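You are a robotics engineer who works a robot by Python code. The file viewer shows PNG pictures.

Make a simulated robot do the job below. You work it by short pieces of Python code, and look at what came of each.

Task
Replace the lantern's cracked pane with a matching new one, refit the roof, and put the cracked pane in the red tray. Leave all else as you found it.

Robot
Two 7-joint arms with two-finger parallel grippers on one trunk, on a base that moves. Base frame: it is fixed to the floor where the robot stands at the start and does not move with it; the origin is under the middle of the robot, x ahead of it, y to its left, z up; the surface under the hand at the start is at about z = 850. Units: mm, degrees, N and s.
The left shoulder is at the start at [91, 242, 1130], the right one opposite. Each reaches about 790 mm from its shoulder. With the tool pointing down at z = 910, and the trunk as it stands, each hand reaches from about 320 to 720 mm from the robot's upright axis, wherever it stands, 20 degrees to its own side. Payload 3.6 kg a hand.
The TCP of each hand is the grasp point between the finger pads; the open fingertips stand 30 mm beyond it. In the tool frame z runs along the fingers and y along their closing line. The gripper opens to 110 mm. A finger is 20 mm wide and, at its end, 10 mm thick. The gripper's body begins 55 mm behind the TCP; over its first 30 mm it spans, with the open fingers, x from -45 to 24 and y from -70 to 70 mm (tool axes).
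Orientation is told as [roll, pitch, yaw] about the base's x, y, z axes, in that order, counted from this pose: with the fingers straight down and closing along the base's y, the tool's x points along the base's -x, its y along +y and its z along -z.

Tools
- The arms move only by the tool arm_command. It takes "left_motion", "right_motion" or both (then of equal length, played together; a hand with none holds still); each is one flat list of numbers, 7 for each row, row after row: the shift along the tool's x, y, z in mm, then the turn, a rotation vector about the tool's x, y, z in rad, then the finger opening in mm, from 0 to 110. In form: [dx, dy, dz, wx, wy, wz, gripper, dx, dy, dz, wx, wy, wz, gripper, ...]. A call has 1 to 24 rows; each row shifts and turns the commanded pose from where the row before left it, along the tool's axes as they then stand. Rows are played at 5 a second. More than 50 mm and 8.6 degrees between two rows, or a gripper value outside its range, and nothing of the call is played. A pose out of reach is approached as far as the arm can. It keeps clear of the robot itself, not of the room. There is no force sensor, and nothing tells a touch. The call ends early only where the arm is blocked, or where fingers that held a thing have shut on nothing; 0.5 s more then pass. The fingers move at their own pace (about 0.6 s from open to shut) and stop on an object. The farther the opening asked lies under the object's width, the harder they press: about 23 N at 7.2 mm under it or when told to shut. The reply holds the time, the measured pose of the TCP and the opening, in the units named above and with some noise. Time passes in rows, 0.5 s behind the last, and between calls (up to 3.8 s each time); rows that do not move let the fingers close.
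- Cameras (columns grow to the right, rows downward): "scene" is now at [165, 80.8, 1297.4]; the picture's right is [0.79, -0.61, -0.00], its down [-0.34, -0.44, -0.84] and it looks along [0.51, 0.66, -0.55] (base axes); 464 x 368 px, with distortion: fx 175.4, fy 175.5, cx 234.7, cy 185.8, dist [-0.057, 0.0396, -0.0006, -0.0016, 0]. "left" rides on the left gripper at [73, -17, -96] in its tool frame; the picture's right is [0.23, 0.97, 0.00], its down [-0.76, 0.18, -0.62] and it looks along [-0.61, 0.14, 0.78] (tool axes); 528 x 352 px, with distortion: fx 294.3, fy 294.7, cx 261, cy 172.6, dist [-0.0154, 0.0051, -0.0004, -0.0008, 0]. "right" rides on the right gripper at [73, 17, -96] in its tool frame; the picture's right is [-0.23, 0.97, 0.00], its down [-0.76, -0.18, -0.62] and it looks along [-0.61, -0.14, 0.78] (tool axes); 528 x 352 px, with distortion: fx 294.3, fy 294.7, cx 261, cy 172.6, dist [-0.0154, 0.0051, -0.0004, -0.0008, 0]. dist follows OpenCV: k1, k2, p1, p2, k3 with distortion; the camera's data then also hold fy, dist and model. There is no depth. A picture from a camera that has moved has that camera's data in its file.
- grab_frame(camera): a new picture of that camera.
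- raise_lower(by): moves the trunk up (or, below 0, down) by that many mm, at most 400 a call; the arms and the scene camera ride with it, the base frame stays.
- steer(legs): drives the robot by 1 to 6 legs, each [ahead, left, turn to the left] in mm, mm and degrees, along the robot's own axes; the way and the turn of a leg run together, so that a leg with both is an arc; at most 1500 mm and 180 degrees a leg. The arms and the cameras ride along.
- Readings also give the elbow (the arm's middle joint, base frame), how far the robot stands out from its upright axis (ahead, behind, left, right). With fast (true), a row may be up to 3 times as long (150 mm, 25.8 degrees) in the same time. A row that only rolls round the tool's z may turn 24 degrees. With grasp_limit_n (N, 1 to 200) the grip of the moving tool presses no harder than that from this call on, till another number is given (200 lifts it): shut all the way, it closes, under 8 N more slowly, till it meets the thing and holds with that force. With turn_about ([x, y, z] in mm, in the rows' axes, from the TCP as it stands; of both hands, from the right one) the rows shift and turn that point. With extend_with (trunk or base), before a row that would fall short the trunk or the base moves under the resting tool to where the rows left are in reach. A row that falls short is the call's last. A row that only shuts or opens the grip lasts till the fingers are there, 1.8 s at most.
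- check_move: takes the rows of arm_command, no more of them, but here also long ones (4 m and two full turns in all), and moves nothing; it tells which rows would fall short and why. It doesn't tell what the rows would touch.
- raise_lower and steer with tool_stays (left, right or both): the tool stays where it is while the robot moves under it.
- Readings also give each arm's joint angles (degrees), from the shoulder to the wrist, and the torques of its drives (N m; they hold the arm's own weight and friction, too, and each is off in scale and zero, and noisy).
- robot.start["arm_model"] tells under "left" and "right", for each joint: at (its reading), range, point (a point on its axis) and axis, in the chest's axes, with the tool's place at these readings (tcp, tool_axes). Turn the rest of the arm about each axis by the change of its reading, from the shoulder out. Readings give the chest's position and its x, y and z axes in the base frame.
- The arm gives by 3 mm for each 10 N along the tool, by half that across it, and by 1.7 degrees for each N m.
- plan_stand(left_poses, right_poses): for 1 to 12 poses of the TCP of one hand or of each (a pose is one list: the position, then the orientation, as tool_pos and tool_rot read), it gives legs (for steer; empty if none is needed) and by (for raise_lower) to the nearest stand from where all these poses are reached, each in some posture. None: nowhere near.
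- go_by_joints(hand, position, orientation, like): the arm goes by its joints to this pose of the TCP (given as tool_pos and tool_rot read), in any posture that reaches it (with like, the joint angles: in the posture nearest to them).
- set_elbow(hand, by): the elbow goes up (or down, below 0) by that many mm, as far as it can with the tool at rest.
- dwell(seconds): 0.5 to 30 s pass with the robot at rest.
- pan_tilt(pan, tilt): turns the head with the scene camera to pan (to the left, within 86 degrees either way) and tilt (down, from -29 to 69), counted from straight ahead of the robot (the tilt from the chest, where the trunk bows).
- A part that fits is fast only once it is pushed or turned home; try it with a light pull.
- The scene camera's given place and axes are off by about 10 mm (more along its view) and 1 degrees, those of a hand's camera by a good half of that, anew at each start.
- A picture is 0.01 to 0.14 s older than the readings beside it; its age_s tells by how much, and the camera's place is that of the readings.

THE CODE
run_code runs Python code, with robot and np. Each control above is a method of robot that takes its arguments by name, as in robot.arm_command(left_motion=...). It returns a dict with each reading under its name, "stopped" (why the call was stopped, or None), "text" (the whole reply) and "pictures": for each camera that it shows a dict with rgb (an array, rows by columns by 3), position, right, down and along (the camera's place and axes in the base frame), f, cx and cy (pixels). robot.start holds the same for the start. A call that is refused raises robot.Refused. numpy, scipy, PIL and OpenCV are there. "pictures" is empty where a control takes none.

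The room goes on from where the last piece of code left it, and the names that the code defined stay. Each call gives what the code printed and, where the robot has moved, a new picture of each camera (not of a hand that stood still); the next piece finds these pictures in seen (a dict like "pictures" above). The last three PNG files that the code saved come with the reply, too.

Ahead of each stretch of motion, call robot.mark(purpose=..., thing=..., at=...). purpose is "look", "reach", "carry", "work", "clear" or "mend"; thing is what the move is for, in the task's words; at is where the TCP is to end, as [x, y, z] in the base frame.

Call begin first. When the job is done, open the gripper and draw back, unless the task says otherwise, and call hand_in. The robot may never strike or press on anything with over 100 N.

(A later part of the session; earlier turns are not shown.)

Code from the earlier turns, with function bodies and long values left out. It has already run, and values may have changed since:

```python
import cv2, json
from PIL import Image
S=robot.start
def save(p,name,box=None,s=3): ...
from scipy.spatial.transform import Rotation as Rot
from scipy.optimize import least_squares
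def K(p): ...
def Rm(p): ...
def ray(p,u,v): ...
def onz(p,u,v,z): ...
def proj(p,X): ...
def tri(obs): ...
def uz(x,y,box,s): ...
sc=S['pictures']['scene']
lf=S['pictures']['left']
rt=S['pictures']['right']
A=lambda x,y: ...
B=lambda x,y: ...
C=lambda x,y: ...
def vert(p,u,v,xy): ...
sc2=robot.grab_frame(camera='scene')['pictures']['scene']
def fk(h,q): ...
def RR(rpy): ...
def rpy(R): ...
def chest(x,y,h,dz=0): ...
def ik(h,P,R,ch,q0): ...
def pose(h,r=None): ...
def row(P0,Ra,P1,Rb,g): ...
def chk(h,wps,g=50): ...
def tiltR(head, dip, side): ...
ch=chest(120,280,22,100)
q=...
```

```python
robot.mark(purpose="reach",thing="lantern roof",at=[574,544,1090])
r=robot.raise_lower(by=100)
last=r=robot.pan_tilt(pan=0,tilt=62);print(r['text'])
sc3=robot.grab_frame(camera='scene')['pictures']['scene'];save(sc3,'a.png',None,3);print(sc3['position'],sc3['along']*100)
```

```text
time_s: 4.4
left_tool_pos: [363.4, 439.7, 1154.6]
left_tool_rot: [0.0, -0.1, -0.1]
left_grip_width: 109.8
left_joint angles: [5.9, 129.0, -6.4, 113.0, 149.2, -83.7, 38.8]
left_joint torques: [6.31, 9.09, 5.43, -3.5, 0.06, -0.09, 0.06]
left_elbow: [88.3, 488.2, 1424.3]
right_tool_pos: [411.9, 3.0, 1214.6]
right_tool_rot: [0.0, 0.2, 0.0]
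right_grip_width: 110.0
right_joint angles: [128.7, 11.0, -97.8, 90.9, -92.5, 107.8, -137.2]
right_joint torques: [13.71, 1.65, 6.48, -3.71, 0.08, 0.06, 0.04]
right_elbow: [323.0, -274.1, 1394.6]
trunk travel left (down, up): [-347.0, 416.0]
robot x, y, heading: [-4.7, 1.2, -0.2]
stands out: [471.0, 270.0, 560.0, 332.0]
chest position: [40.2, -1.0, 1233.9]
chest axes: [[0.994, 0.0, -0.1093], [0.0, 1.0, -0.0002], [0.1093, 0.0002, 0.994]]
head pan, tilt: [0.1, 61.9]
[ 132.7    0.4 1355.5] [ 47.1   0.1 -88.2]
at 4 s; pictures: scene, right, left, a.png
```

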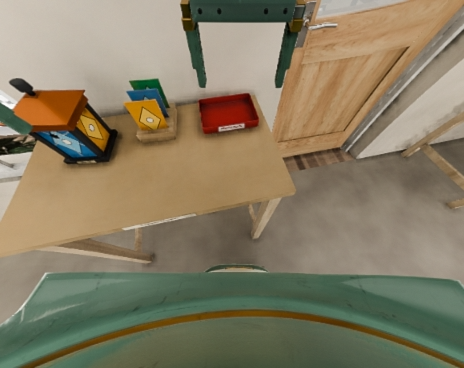

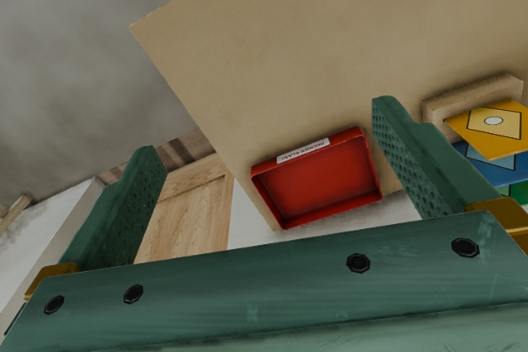

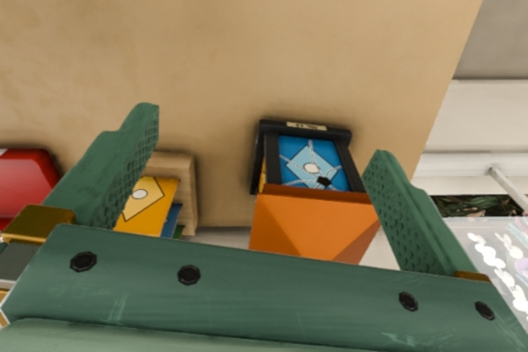

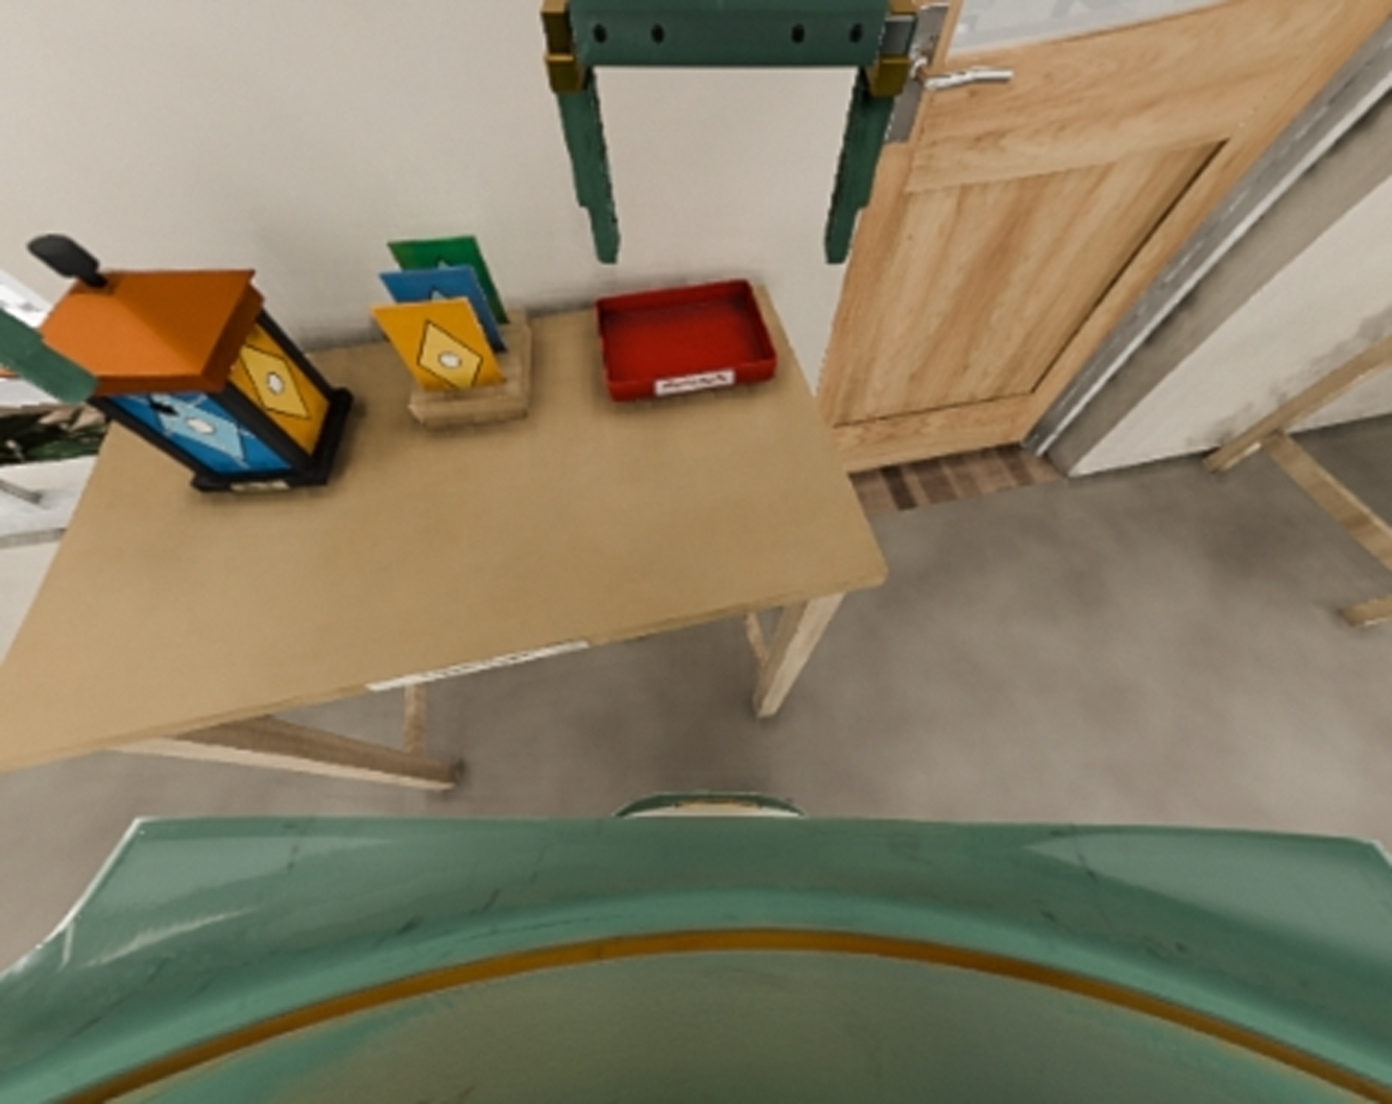

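```python
lf2=seen['left'];rt2=seen['right']
CA=np.array(last['chest axes']).T
def chest(x,y,h):
    Rz=Rot.from_euler('z',h,degrees=True).as_matrix()
    return np.array([x,y,0])+Rz@np.array([45,-2,1234]),Rz@CA
print(onz(sc3,*C(886,573),850),onz(sc3,*C(0,765),850))
for st in [(122,275,22),(125,260,20),(120,285,16)]:
    ch=chest(*st);print(st)
    q=np.array(last['right_joint angles'])
    for P,o in [([515,540,1170],RR([0,0,-84])),([515,540,1010],RR([0,0,-84])),([692,315,1160],RR([0,0,-80])),([692,315,1000],RR([0,0,-80])),([745,20,947],tiltR(102,45,-1)),([745,5,920],tiltR(102,30,-1)),([745,0,910],tiltR(98,25,-1))]:
        q,e=ik('right',P,o,ch,q);print(' R',P,q,round(e,1))
    q=np.array([120,25,-95,94,144,-112,92.])
    for P,o in [([520,545,1175],[0,0,6]),([574,544,1085],[0,0,6]),([400,760,1130],[0,0,6])]:
        q,e=ik('left',P,RR(o),ch,q);print(' L',P,q,round(e,1))
        if P[0]==520: qa=q
for t in np.linspace(0,1,9):
    p,R,_=fk('left',np.array(last['left_joint angles'])*(1-t)+qa*t);print(ch[0]+ch[1]@p,rpy(ch[1]@R))
```

```text
[ 385.1 -194.8  850. ] [195.2 617.4 850. ]
(122, 275, 22)
 R [515, 540, 1170] [119.9  -9.3 -99.   63.4 -98.4 108.8 -38.2] 0.0
 R [515, 540, 1010] [ 102.1   -8.7 -104.7   69.3 -106.5   92.8  -25.7] 0.0
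 R [692, 315, 1160] [ 122.    28.5 -109.4   79.8 -100.7  106.7  -65. ] 0.0
 R [692, 315, 1000] [ 104.3   30.  -110.4   83.8 -107.1   88.9  -52.8] 0.0
 R [745, 20, 947] [  81.8   67.7 -100.7   57.8  -60.4   88.9  -43.8] 0.0
 R [745, 5, 920] [ 69.   55.7 -97.2  28.  -53.7 114.2 -71.8] 0.0
 R [745, 0, 910] [ 63.9  49.1 -96.3  12.7 -52.4 125.6 -80.7] 0.2
 L [520, 545, 1175] [ 118.5   27.1  -95.5   94.9  147.6 -113.9   89. ] 0.0
 L [574, 544, 1085] [ 105.9   20.8  -96.2   84.2  133.3 -107.    80.8] 0.0
 L [400, 760, 1130] [ 113.5   66.6  -95.   108.2  141.7 -121.5   67.8] 0.0
(125, 260, 20)
 R [515, 540, 1170] [ 120.   -16.3 -100.1   54.3  -97.3  109.9  -42.9] 0.0
 R [515, 540, 1010] [ 101.9  -15.3 -105.5   61.  -104.6   93.2  -29.8] 0.0
 R [692, 315, 1160] [ 121.3   22.6 -109.4   75.1  -99.1  106.2  -65.7] 0.0
 R [692, 315, 1000] [ 104.    24.  -110.5   79.3 -105.5   88.7  -53.5] 0.0
 R [745, 20, 947] [ 82.1  64.4 -99.7  59.  -61.2  87.  -40.4] 0.0
 R [745, 5, 920] [ 70.2  54.2 -95.7  32.4 -53.6 109.1 -66.6] 0.0
 R [745, 0, 910] [ 65.6  51.3 -93.6  24.7 -50.  113.9 -71.1] 0.0
 L [520, 545, 1175] [ 119.1   32.2  -96.2   97.8  147.8 -114.5   89. ] 0.0
 L [574, 544, 1085] [ 106.1   26.1  -96.5   87.5  133.1 -107.1   80.9] 0.0
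 L [400, 760, 1130] [ 113.7   71.2  -94.8  108.2  142.1 -123.5   66.5] 0.0
(120, 285, 16)
 R [515, 540, 1170] [120.4 -16.5 -99.4  56.4 -96.9 109.3 -44.2] 0.0
 R [515, 540, 1010] [ 102.3  -15.8 -105.5   62.9 -104.4   92.7  -31.2] 0.0
 R [692, 315, 1160] [ 120.8   19.8 -109.4   71.7  -98.6  106.3  -70.2] 0.0
 R [692, 315, 1000] [ 103.7   21.2 -110.5   76.1 -104.8   88.9  -58.1] 0.0
 R [745, 20, 947] [ 80.8  55.9 -96.3  46.8 -66.5  95.9 -47.2] 0.0
 R [745, 5, 920] [ 71.2  41.4 -96.3  11.2 -63.7 124.9 -78.5] 10.5
 R [745, 0, 910] [ 67.5  42.3 -92.4  11.1 -59.3 123.9 -77.5] 15.6
 L [520, 545, 1175] [ 120.6   34.3  -97.3  101.4  148.1 -113.2   93.4] 0.0
 L [574, 544, 1085] [ 107.3   28.8  -97.7   91.6  133.1 -105.8   85.5] 0.0
 L [400, 760, 1130] [ 115.9   76.   -95.7  114.5  143.6 -124.7   72.8] 0.0
[ 354.3  806.7 1156.1] [ 0.  -0.1 16. ]
[ 335.2  822.  1138.4] [-10.5  -1.6  26.9]
[ 342.   811.8 1111. ] [-21.    0.5  32.2]
[ 372.2  779.9 1089.9] [-29.3   4.   31.7]
[ 414.3  731.9 1084.6] [-33.8   6.7  26.6]
[ 455.4  675.5 1095.8] [-33.4   7.6  19.4]
[ 486.7  619.7 1117.8] [-27.4   6.8  12.5]
[ 507.   573.9 1144.7] [-15.8   4.5   7.9]
[ 520.  545. 1175.] [0. 0. 6.]
at 4 s; pictures: none, as the robot has not moved
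```

```python
robot.mark(purpose="reach",thing="lantern roof",at=[574,544,1090])
last=r=robot.steer(legs=[[169,236,21]]);print(r['text'],r['stopped'])
def avg(cam,n=6):
    ps=[robot.grab_frame(camera=cam)['pictures'][cam] for i in range(n)]
    p=dict(ps[-1]);p['rgb']=np.mean([q['rgb'] for q in ps],0).round().astype(np.uint8)
    for k in ('position','right','down','along'): p[k]=np.mean([q[k] for q in ps],0)
    return p
sc4=avg('scene',3);save(sc4,'a.png',None,3)
```

```text
time_s: 7.1
left_tool_pos: [307.8, 794.4, 1155.2]
left_tool_rot: [0.1, -0.2, 20.7]
left_grip_width: 109.8
left_joint angles: [5.9, 129.0, -6.4, 113.0, 149.2, -83.7, 38.8]
left_joint torques: [6.26, 9.6, 5.39, -3.4, -0.11, -0.06, 0.13]
left_elbow: [31.9, 740.4, 1422.3]
right_tool_pos: [507.6, 404.1, 1213.8]
right_tool_rot: [0.0, 0.3, 20.8]
right_grip_width: 110.0
right_joint angles: [128.7, 11.0, -97.8, 90.9, -92.5, 107.9, -137.2]
right_joint torques: [12.74, 1.78, 6.43, -3.43, 0.09, 0.0, 0.07]
right_elbow: [521.8, 112.9, 1396.3]
trunk travel left (down, up): [-347.0, 417.0]
robot x, y, heading: [122.2, 256.6, 21.0]
stands out: [471.0, 296.0, 559.0, 333.0]
chest position: [159.5, 269.4, 1233.5]
chest axes: [[0.9295, 0.3524, -0.1089], [-0.3545, 0.935, 0.0001], [0.1018, 0.0385, 0.9941]]
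head pan, tilt: [0.1, 61.9] None
at 7 s; pictures: scene, right, left, a.png
```

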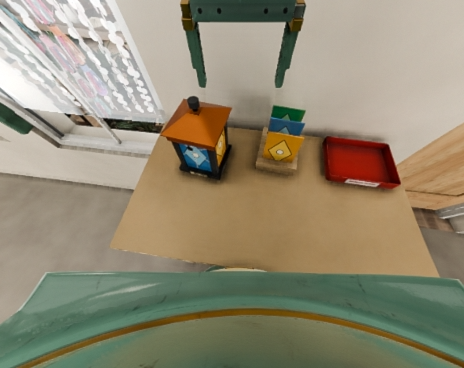

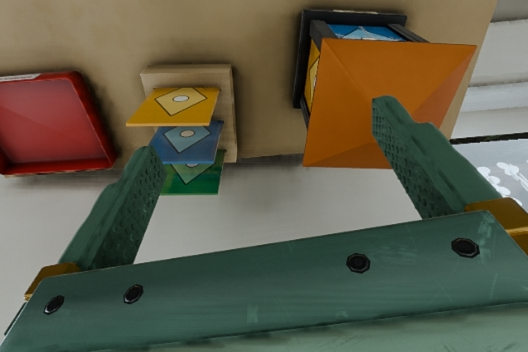

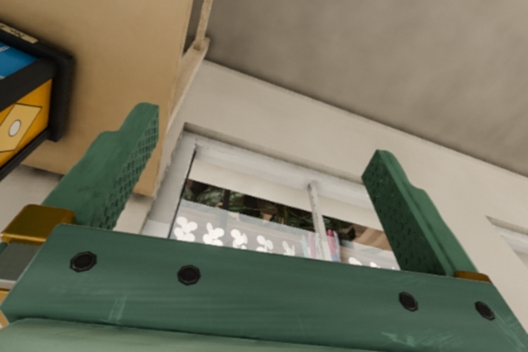

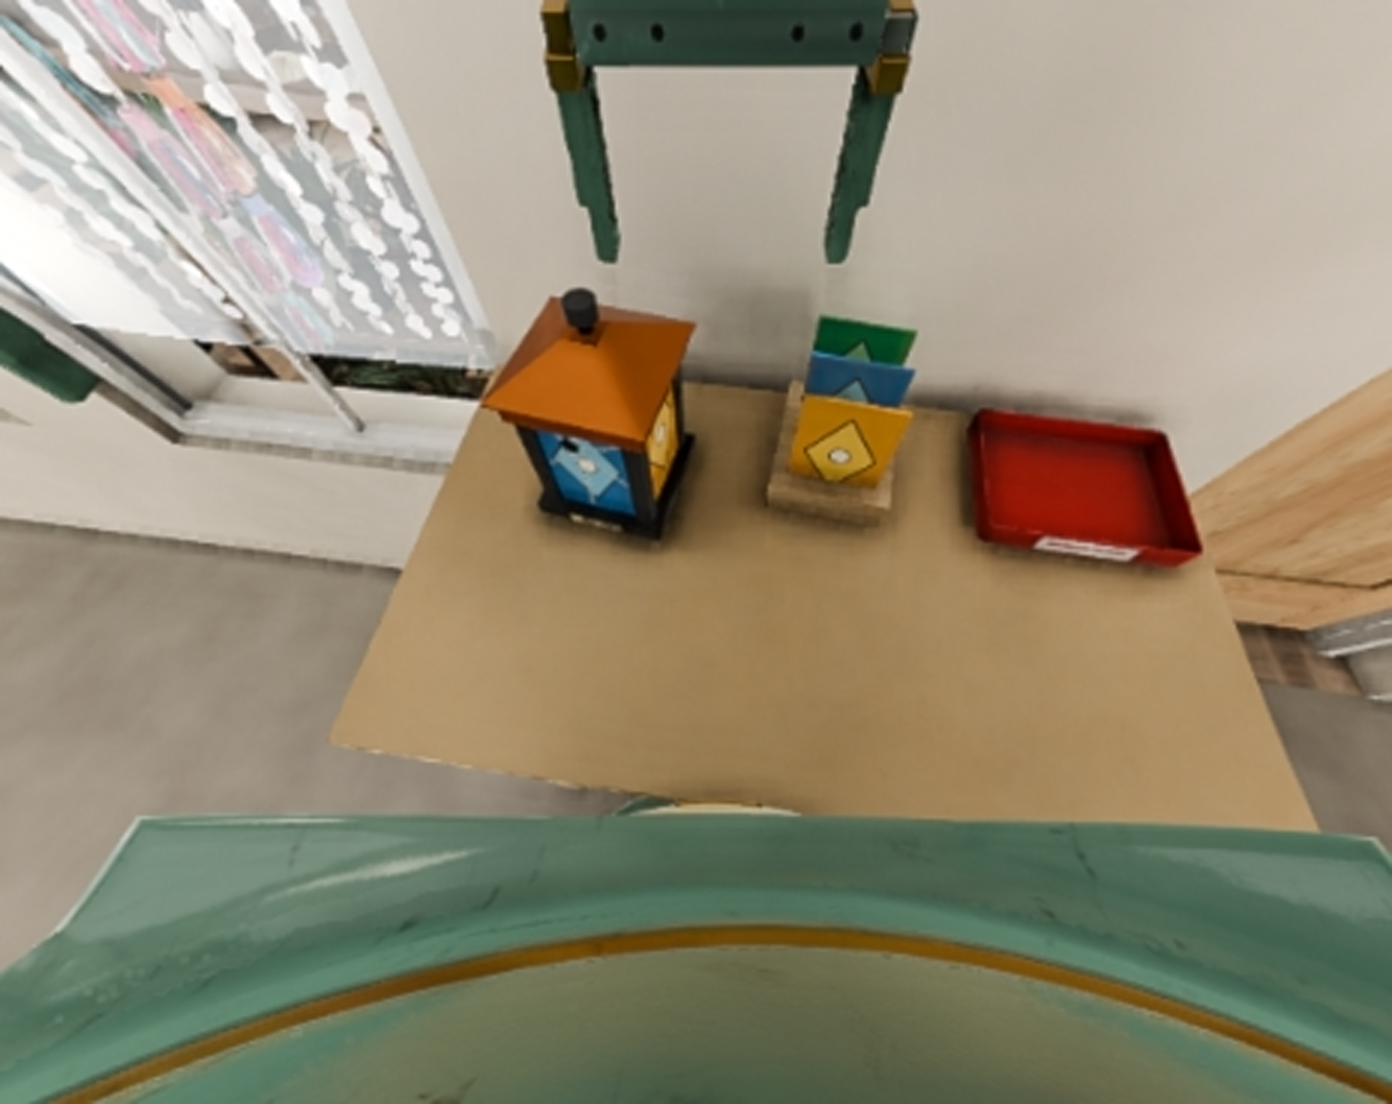

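```python
rt3=avg('right',4);lf3=avg('left',4);sc4=avg('scene',4)
def zs(p,name,box,s,gam=1.0,pts=None,lines=None,step=10):
    im=p['rgb'][box[1]:box[3],box[0]:box[2]]
    im=(255*(im/255.)**gam).astype(np.uint8)
    im=cv2.resize(im,None,fx=s,fy=s,interpolation=cv2.INTER_CUBIC).copy()
    T=lambda u,v:(int(round((u-box[0]+.5)*s-.5)),int(round((v-box[1]+.5)*s-.5)))
    if pts is not None:
        for u,v in pts: cv2.circle(im,T(u,v),3,(255,0,255),1)
    if lines is not None:
        for a,b in lines: cv2.line(im,T(*a),T(*b),(255,0,255),1,cv2.LINE_AA)
    Image.fromarray(im).save(name)
zs(rt3,'a.png',(280,0,500,180),6,0.7)
zs(rt3,'b.png',(60,50,260,210),6,0.7)
zs(sc4,'c.png',(150,85,320,190),8,0.8)
```

```text
at 7 s; pictures: a.png, b.png, c.png
```

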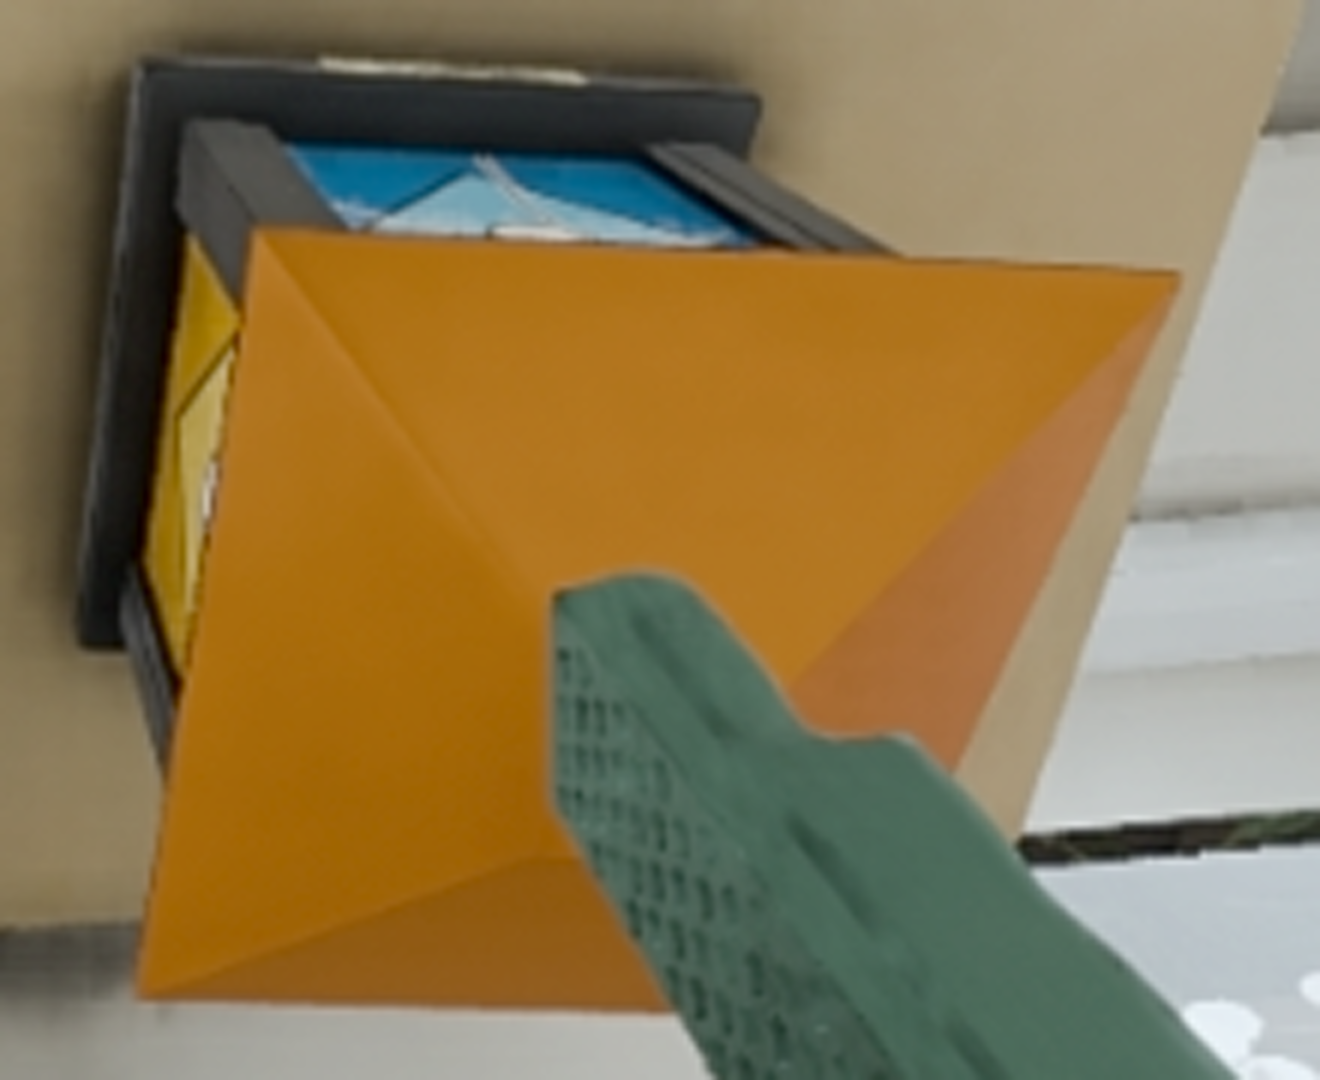

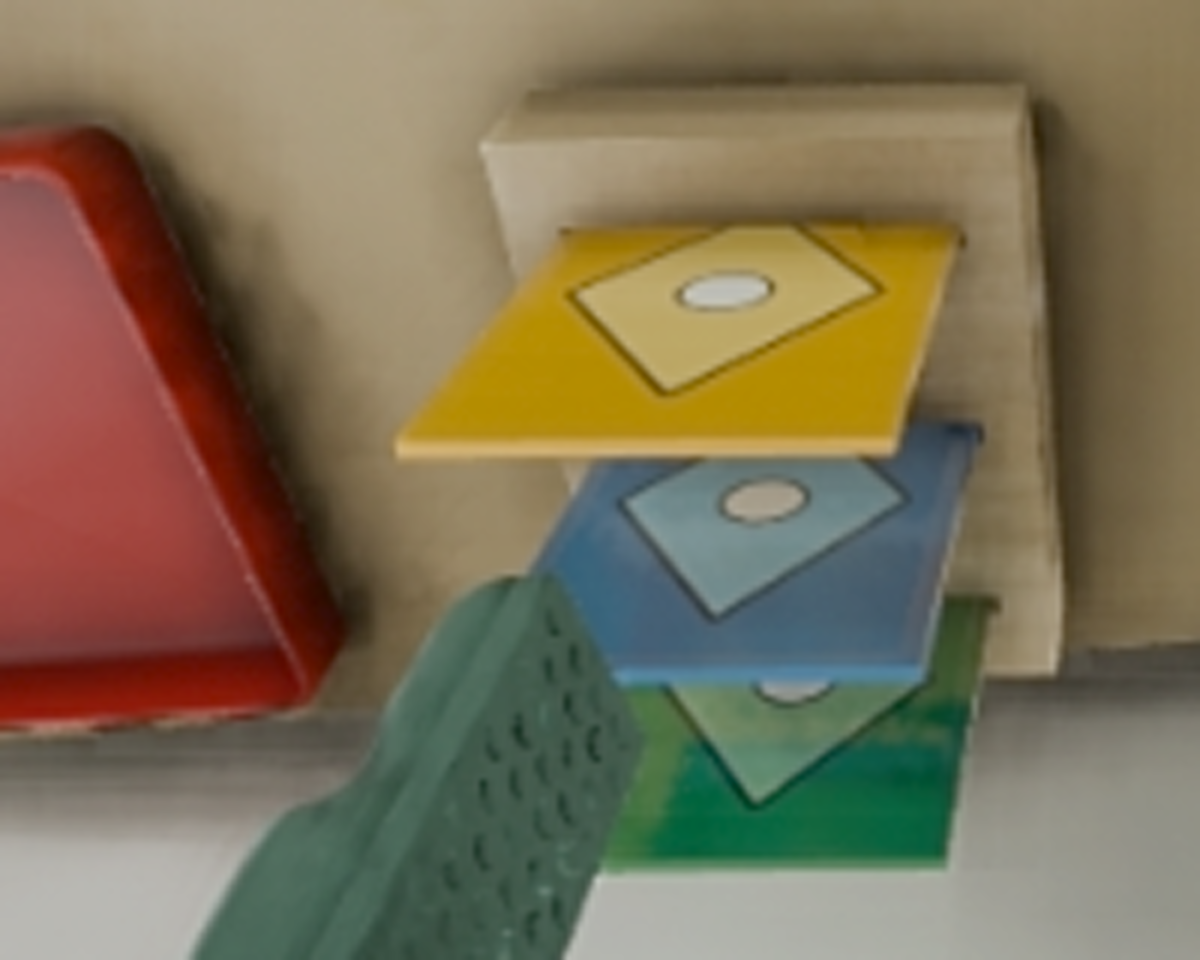

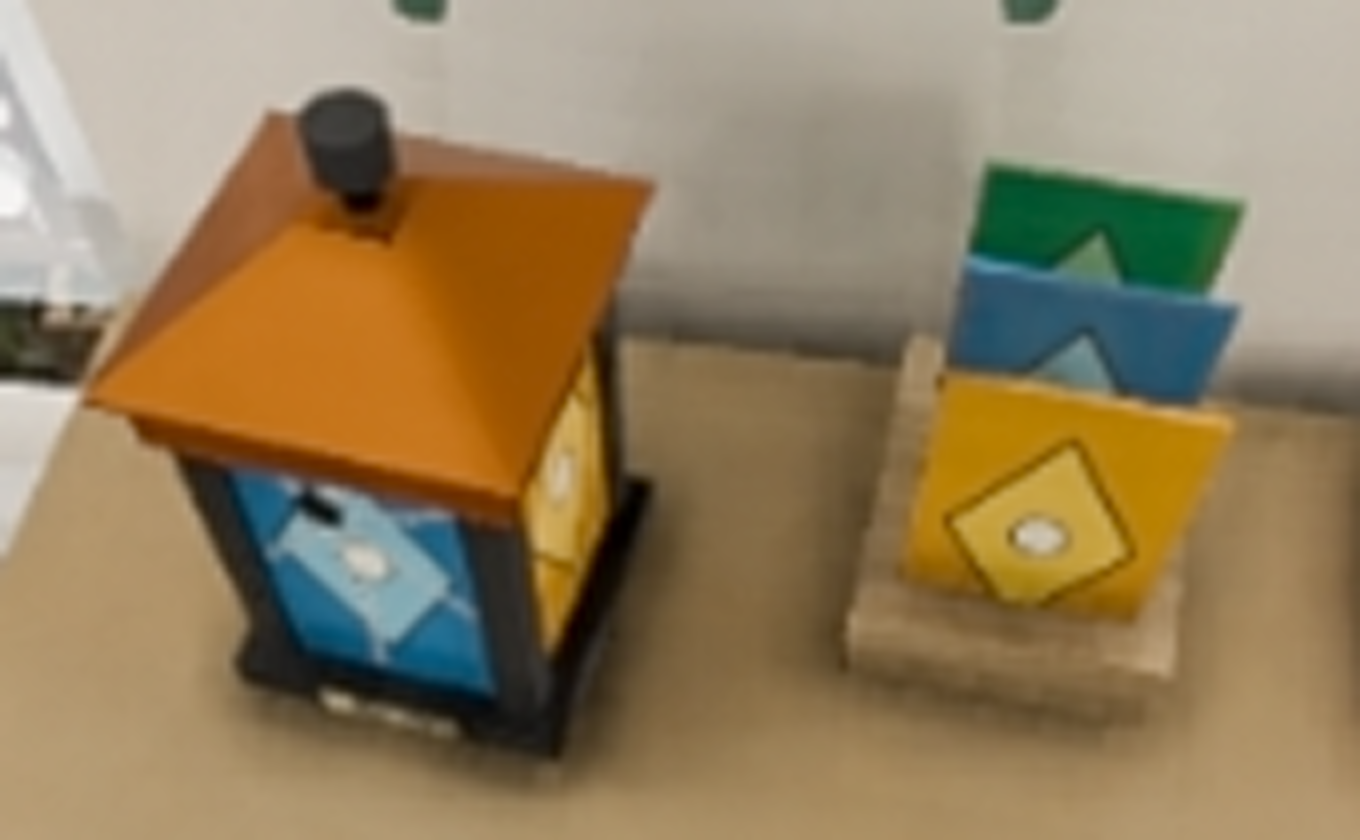

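```python
zs(lf2,'a.png',(100,100,400,280),5,0.8)
zs(rt2,'b.png',(400,60,528,210),7,0.7)
zs(sc2,'c.png',(45,90,215,190),8,0.8)
```

```text
at 7 s; pictures: a.png, b.png, c.png
```

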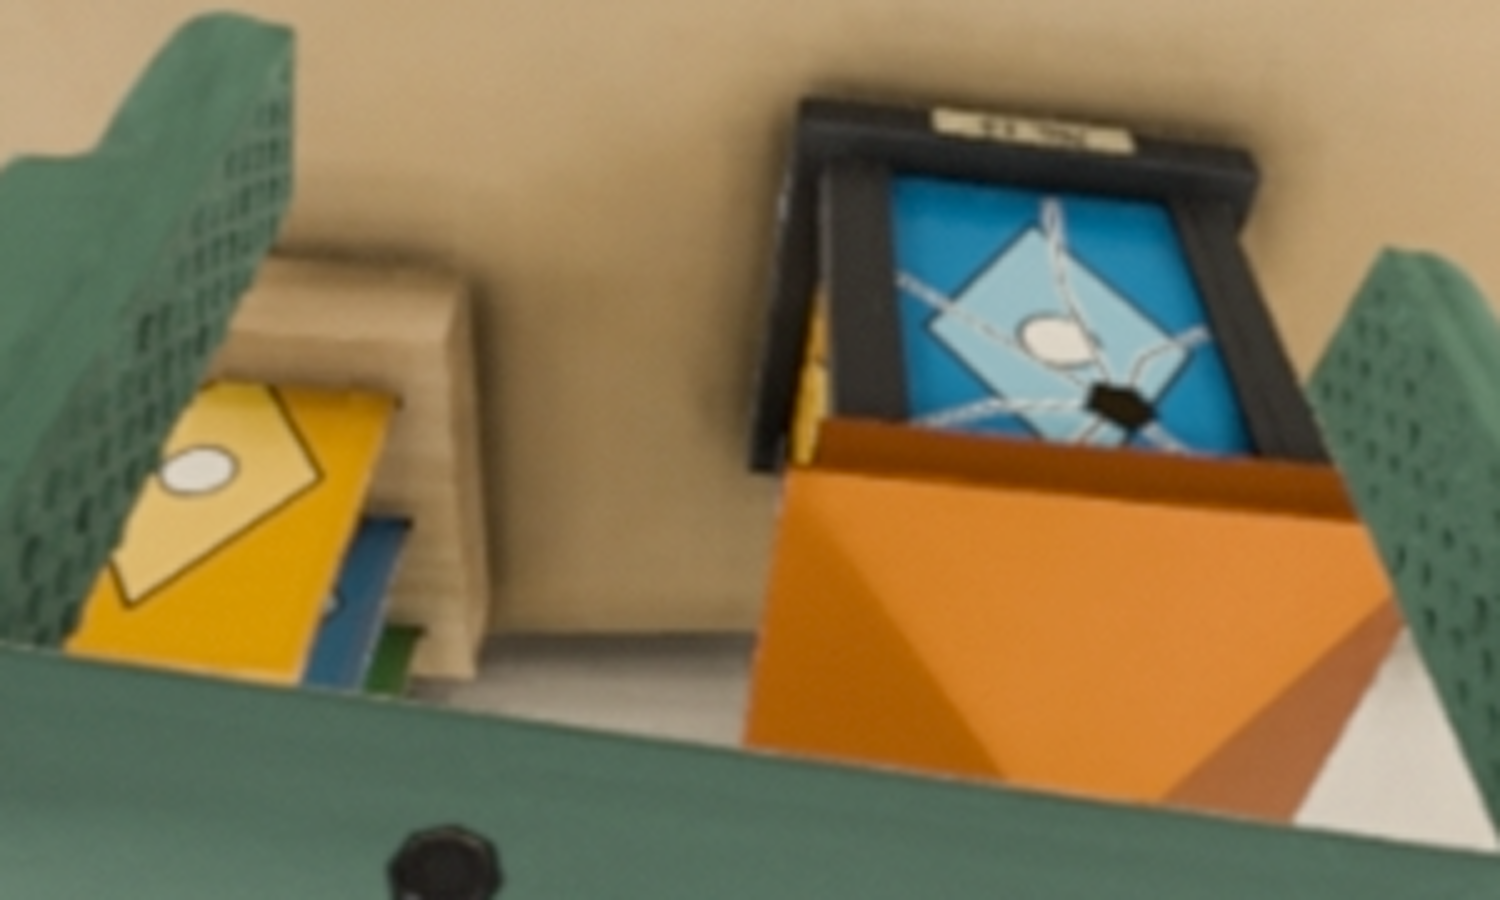

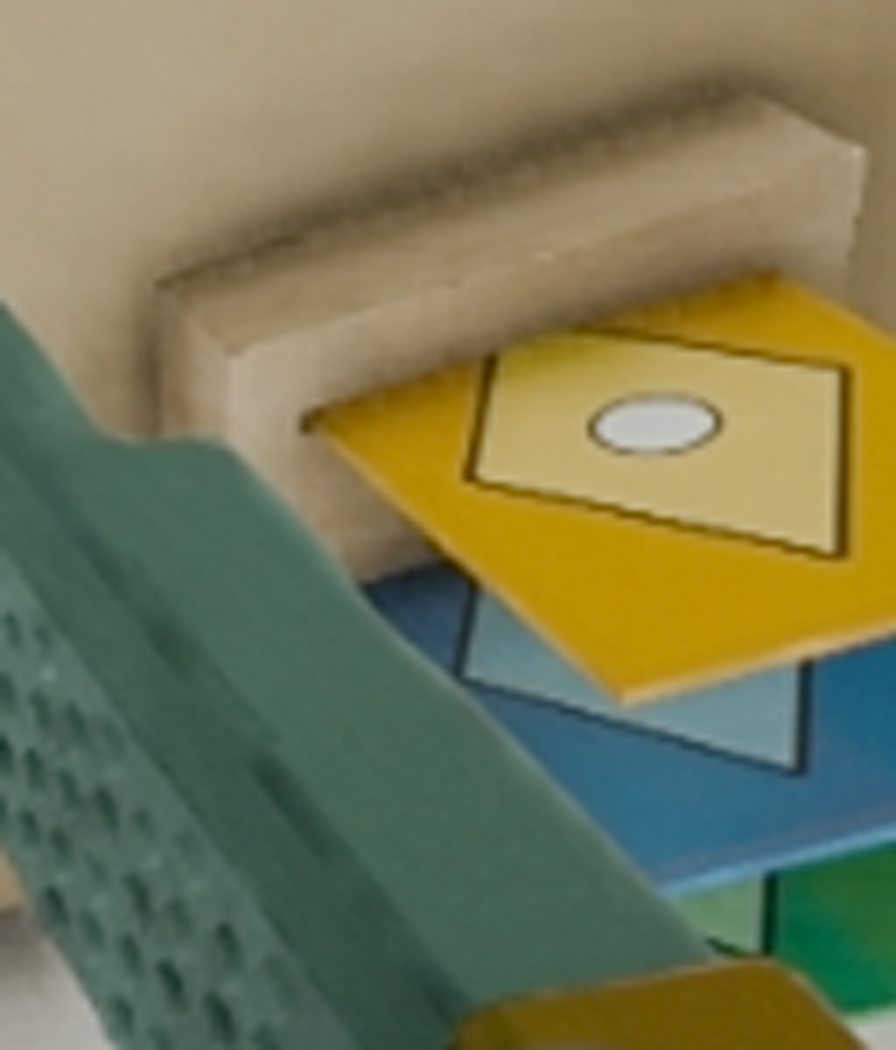

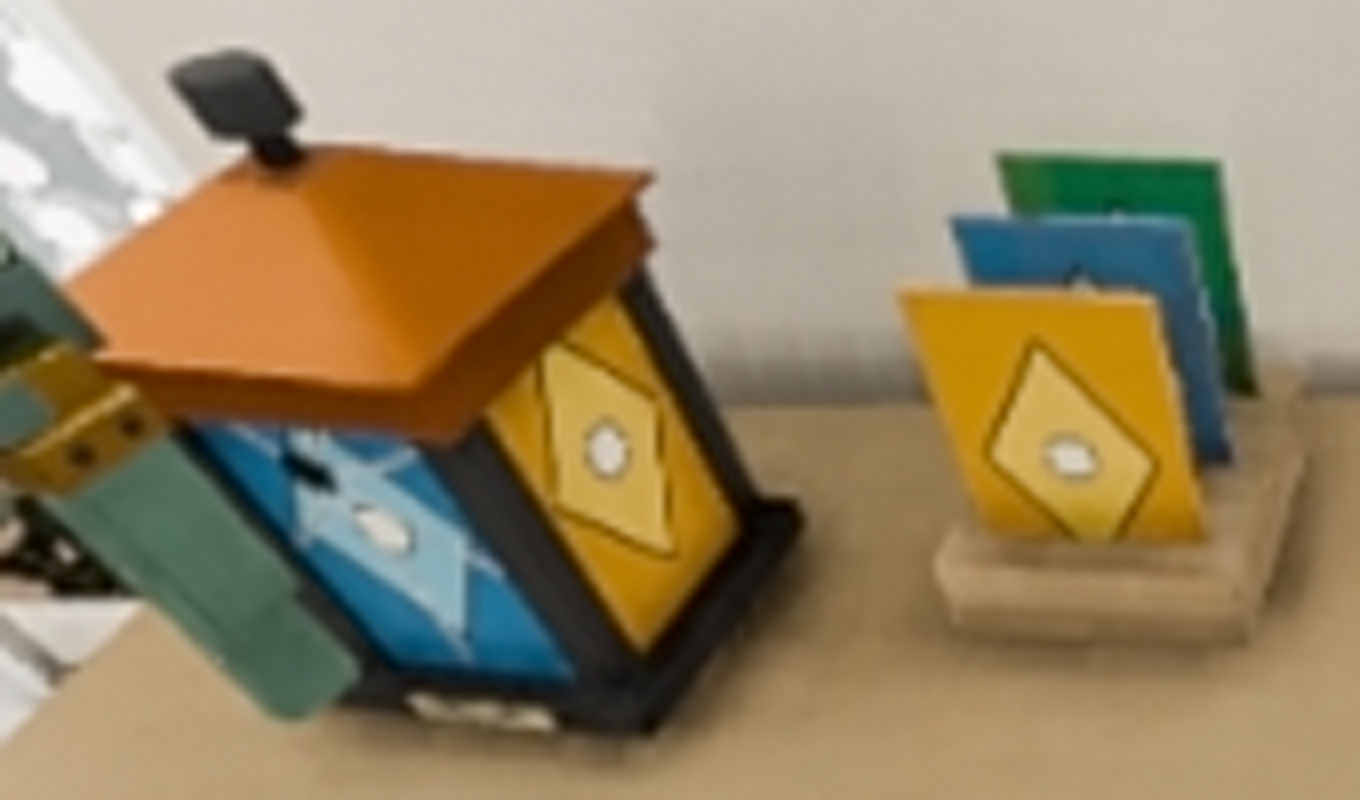

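```python
PR={}  # name:(prior,sigma)
def addp(n,v,s): PR[n]=(v,s)
for c,(sp,sa) in dict(s=(8,1.0),l=(4,.6),r=(4,.6)).items():
    for i in range(3): addp(f'{c}t{i}',0,sp);addp(f'{c}r{i}',0,sa)
for n,v,s in [('Lx',574,30),('Ly',544,30),('La',6,10),('e',70,20),('ez',1018,30),('b',70,20),('tz',850,3),('bz',865,10),('pf',54,15),('py',0,1),('pz',935,20),('dw',35,10),('dh',50,10),('w',49,10),('h',72,10),('kz',1089,20),('sk',64,10),('skz',992,20)]: addp(n,v,s)
for c,(x,y) in dict(Y=(637,307),B=(692,316),G=(747,325)).items():
    addp(c+'x',x,20);addp(c+'y',y,20);addp(c+'a',0,.5);addp(c+'l',0,1.5)
addp('Ra',9,5);addp('Rz',926,20)
Rz_=lambda a:np.array([[np.cos(np.radians(a)),-np.sin(np.radians(a)),0],[np.sin(np.radians(a)),np.cos(np.radians(a)),0],[0,0,1]])
def LP(v,x,y,z): return np.array([v['Lx'],v['Ly'],0])+Rz_(v['La'])@np.array([x,y,z])
def PP(v,c,y,z): return np.array([v[c+'x'],v[c+'y'],v['Rz']])+Rz_(v['Ra']+v[c+'a'])@np.array([z*np.radians(v[c+'l']),y,z])
PT={}
for n,(a,b) in dict(FL=(-1,1),FR=(-1,-1),BL=(1,1),BR=(1,-1)).items():
    PT['e'+n]=lambda v,a=a,b=b:LP(v,a*v['e'],b*v['e'],v['ez'])
    PT['b'+n]=lambda v,a=a,b=b:LP(v,a*v['b'],b*v['b'],v['tz'])
    PT['t'+n]=lambda v,a=a,b=b:LP(v,a*v['b'],b*v['b'],v['bz'])
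    PT['s'+n]=lambda v,a=a,b=b:LP(v,a*v['sk'],b*v['sk'],v['skz'])
PT['k']=lambda v:LP(v,0,0,v['kz'])
for n,(a,b) in dict(c=(0,0),l=(1,0),r=(-1,0),t=(0,1),b=(0,-1)).items():
    PT['C'+n]=lambda v,a=a,b=b:LP(v,-v['pf'],v['py']+a*v['dw'],v['pz']+b*v['dh'])
    PT['S'+n]=lambda v,a=a,b=b:LP(v,-a*v['dw'],-v['pf'],v['pz']+b*v['dh'])
    for c in 'YBG': PT[c+n]=lambda v,a=a,b=b,c=c:PP(v,c,a*v['dw'],b*v['dh'])
for c in 'YBG':
    PT[c+'TL']=lambda v,c=c:PP(v,c,v['w'],v['h']);PT[c+'TR']=lambda v,c=c:PP(v,c,-v['w'],v['h'])
VW={};OB={}
def addv(n,p,c,sp=0.4,sa=0.08):
    VW[n]=(p,c);OB.setdefault(n,{})
    for i in range(3): addp(f'{n}_t{i}',0,sp);addp(f'{n}_r{i}',0,sa)
def addo(n,box,s,**k):
    for a,q in k.items(): OB[n][a]=uz(q[0],q[1],box,s)
def cal(p,c,v=None,n=None):
    v=v or V
    t=np.array([v[f'{c}t{i}']+(v[f'{n}_t{i}'] if n else 0) for i in range(3)]);a=np.array([v[f'{c}r{i}']+(v[f'{n}_r{i}'] if n else 0) for i in range(3)])
    M=Rm(p);q=dict(p);q['position']=p['position']+M@t;M=M@Rot.from_rotvec(np.radians(a)).as_matrix();q['right'],q['down'],q['along']=M.T;return q
V={}
def solve(show=True):
    global V,SD
    ks=list(PR);x0=np.array([PR[k][0] for k in ks],float);sg=np.array([PR[k][1] for k in ks],float)
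    def f(x,det=False):
        v=dict(zip(ks,x));o=[];
        for n,(p,c) in VW.items():
            if not OB[n]: continue
            e=proj(cal(p,c,v,n),[PT[a](v) for a in OB[n]])-np.array(list(OB[n].values()))
            if det: print(n,'rms %.2f'%np.sqrt((e**2).mean()),{a:np.round(x,1).tolist() for a,x in zip(OB[n],e) if np.linalg.norm(x)>0.9})
            o.append(e.ravel()/0.4)
        return np.r_[np.concatenate(o),(x-x0)/sg]
    s=least_squares(f,np.array([V.get(k,PR[k][0]) for k in ks],float),loss='soft_l1',f_scale=2.5)
    V=dict(zip(ks,s.x));SD=dict(zip(ks,np.sqrt(np.diag(np.linalg.inv(s.jac.T@s.jac)))))
    if show:
        f(s.x,True);print(' '.join(f'{k}={V[k]:.2f}±{SD[k]:.2f}' for k in ks if '_' not in k))
for n,p,c in [('sc',sc,'s'),('sc2',sc2,'s'),('sc4',sc4,'s'),('lf',lf,'l'),('lf2',lf2,'l'),('lf3',lf3,'l'),('rt2',rt2,'r'),('rt3',rt3,'r')]: addv(n,p,c)
addo('sc',(190,120),7,eFR=(400,356),eBR=(594,266),Sc=(466,428),Sb=(461,512),Yc=(793,574),Yt=(817,484),Yl=(725,548),Yr=(866,611),YTL=(730,409),YTR=(938,489),BTL=(785,366),BTR=(987,438),GTL=(838,329),GTR=(1028,396))
addo('sc2',(45,90),8,eFR=(409,390),eBR=(655,175),Sc=(607,450),Sb=(674,556),Cc=(384,526),Yc=(1071,458),Yt=(1034,340),Yl=(988,454),Yr=(1158,462),YTL=(898,292),YTR=(1156,297),BTL=(949,219),BTR=(1190,222),GTL=(996,154),GTR=(1221,160),k=(216,66))
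addo('sc4',(150,85),8,eFL=(84,400),eFR=(518,497),eBR=(657,183),eBL=(269,113),k=(343,115),tBR=(655,481),Cc=(364,561),Yc=(1037,537),Yt=(1075,438),Yl=(946,520),Yr=(1137,554),YTL=(945,381),YTR=(1235,422),BTL=(965,262),BTR=(1241,306),Bt=(1089,329),GTL=(987,163),GTR=(1245,203),Gt=(1102,229))
addo('lf',(200,120),5,bFR=(301,191),Cc=(625,530),Cr=(457,514),Cl=(790,543),Cb=(585,353),tBR=(238,599))
addo('lf2',(100,100),5,bFR=(803,99),bFL=(1247,150),tBR=(749,470),eFR=(789,466),sFR=(822,418),Cc=(1056,341),Cr=(926,326),Cl=(1190,354),Cb=(1036,226),Yc=(198,469),Yl=(324,478),Yt=(130,607))
addo('rt2',(400,60),7,Yc=(655,425),Yr=(468,481),Yl=(848,368),Yt=(843,557),YTR=(622,694),Bt=(803,773),Br=(459,680))
addo('rt3',(280,0),6,eFR=(256,228),eFL=(1183,272),eBR=(135,998),tBR=(80,647),tFL=(762,97),Cb=(472,170))
addo('rt3',(60,50),6,Yc=(724,291),Yr=(569,295),Yl=(884,290),Yt=(667,396),YTR=(396,441),YTL=(897,439),Bc=(764,501),Br=(620,504),Bl=(908,497),Bt=(717,620),BTL=(923,666),Gt=(756,807),GTL=(947,860))
solve()
zs(lf3,'a.png',(0,0,120,190),6,0.7)
```

```text
sc rms 0.22 {}
sc2 rms 0.20 {}
sc4 rms 0.22 {}
lf rms 0.18 {}
lf2 rms 0.29 {}
rt2 rms 0.19 {}
rt3 rms 0.21 {}
st0=-9.54±2.41 sr0=-0.65±0.20 st1=-2.40±2.64 sr1=-0.46±0.18 st2=2.45±1.92 sr2=-0.29±0.16 lt0=-3.75±2.33 lr0=0.43±0.22 lt1=-3.70±2.34 lr1=0.23±0.20 lt2=-4.87±1.81 lr2=0.18±0.19 rt0=1.79±2.43 rr0=0.33±0.17 rt1=-1.33±2.45 rr1=0.59±0.16 rt2=-4.14±1.64 rr2=0.14±0.15 Lx=556.41±2.32 Ly=543.63±2.62 La=5.49±0.21 e=74.11±0.33 ez=1021.34±1.90 b=70.69±0.36 tz=851.01±2.08 bz=865.42±2.21 pf=57.24±0.57 py=0.16±0.38 pz=943.09±1.94 dw=36.26±0.20 dh=55.51±0.42 w=48.73±0.24 h=75.02±0.56 kz=1085.89±2.02 sk=65.26±0.72 skz=993.90±2.21 Yx=611.63±2.32 Yy=310.97±2.68 Ya=-0.20±0.40 Yl=-1.86±0.36 Bx=666.18±2.48 By=318.86±2.81 Ba=0.32±0.42 Bl=-1.59±0.52 Gx=718.46±3.04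 Gy=326.09±2.94 Ga=-0.12±0.44 Gl=0.39±1.36 Ra=8.61±0.46 Rz=929.38±1.92
at 7 s; pictures: a.png
```

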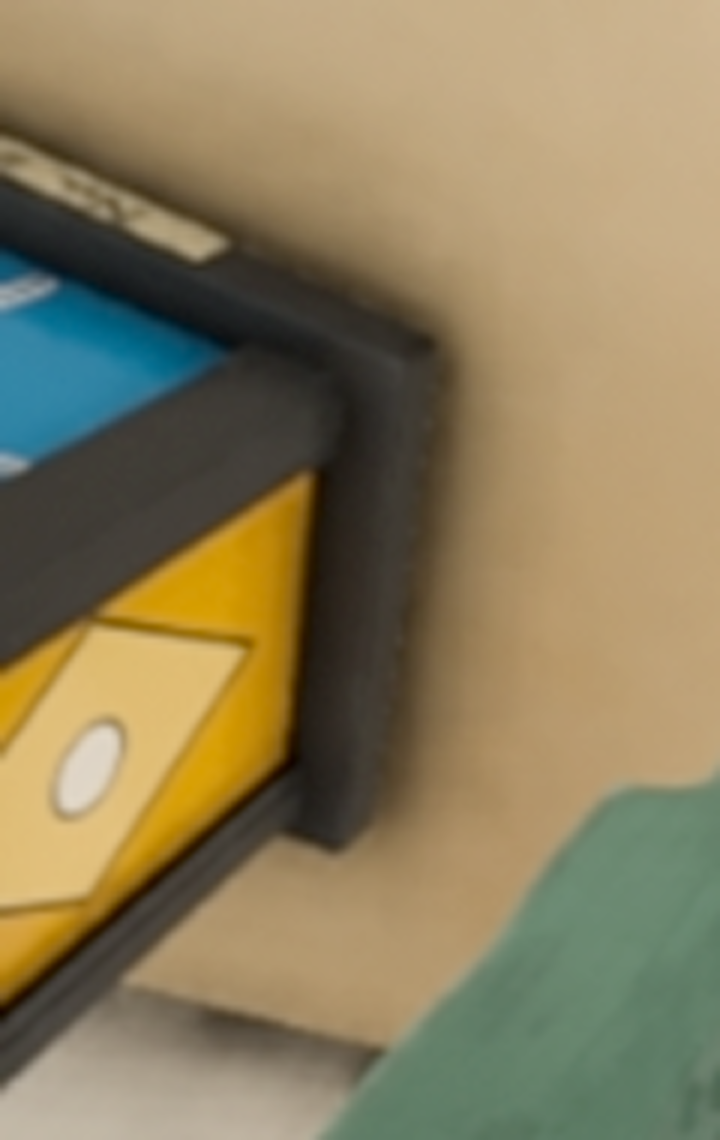

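```python
for h,p,rr in (('left',lf,S),('right',rt,S),('left',lf3,last),('right',rt3,last)):
    P,R=pose(h,rr);print(h,R.T@(p['position']-P),np.round(R.T@Rm(p),3).T.tolist())
for i in range(3):
    g=robot.grab_frame(camera='right');print(g['pictures']['right']['position'],g.get('right_tool_pos'),g['text'][:200])
zs(rt3,'a.png',(20,80,500,330),3,0.7);zs(lf3,'b.png',(40,80,520,330),3,0.7);zs(sc4,'c.png',(170,0,320,100),8,0.7)
```

```text
left [ 74.5 -16.1 -97.5] [[0.228, 0.974, -0.001], [-0.761, 0.178, -0.624], [-0.607, 0.144, 0.781]]
right [ 74.4  15.5 -96.3] [[-0.229, 0.973, -0.0], [-0.761, -0.179, -0.623], [-0.607, -0.142, 0.782]]
left [ 73.8 -15.4 -97.7] [[0.227, 0.974, 0.002], [-0.763, 0.179, -0.621], [-0.606, 0.139, 0.783]]
right [ 74.4  16.5 -95.6] [[-0.228, 0.974, 0.0], [-0.759, -0.178, -0.626], [-0.61, -0.143, 0.78]]
[ 432.7  393.3 1309.8] None taken
[ 432.7  393.3 1309.8] None taken
[ 432.7  393.3 1309.8] None taken
at 7 s; pictures: a.png, b.png, c.png
```

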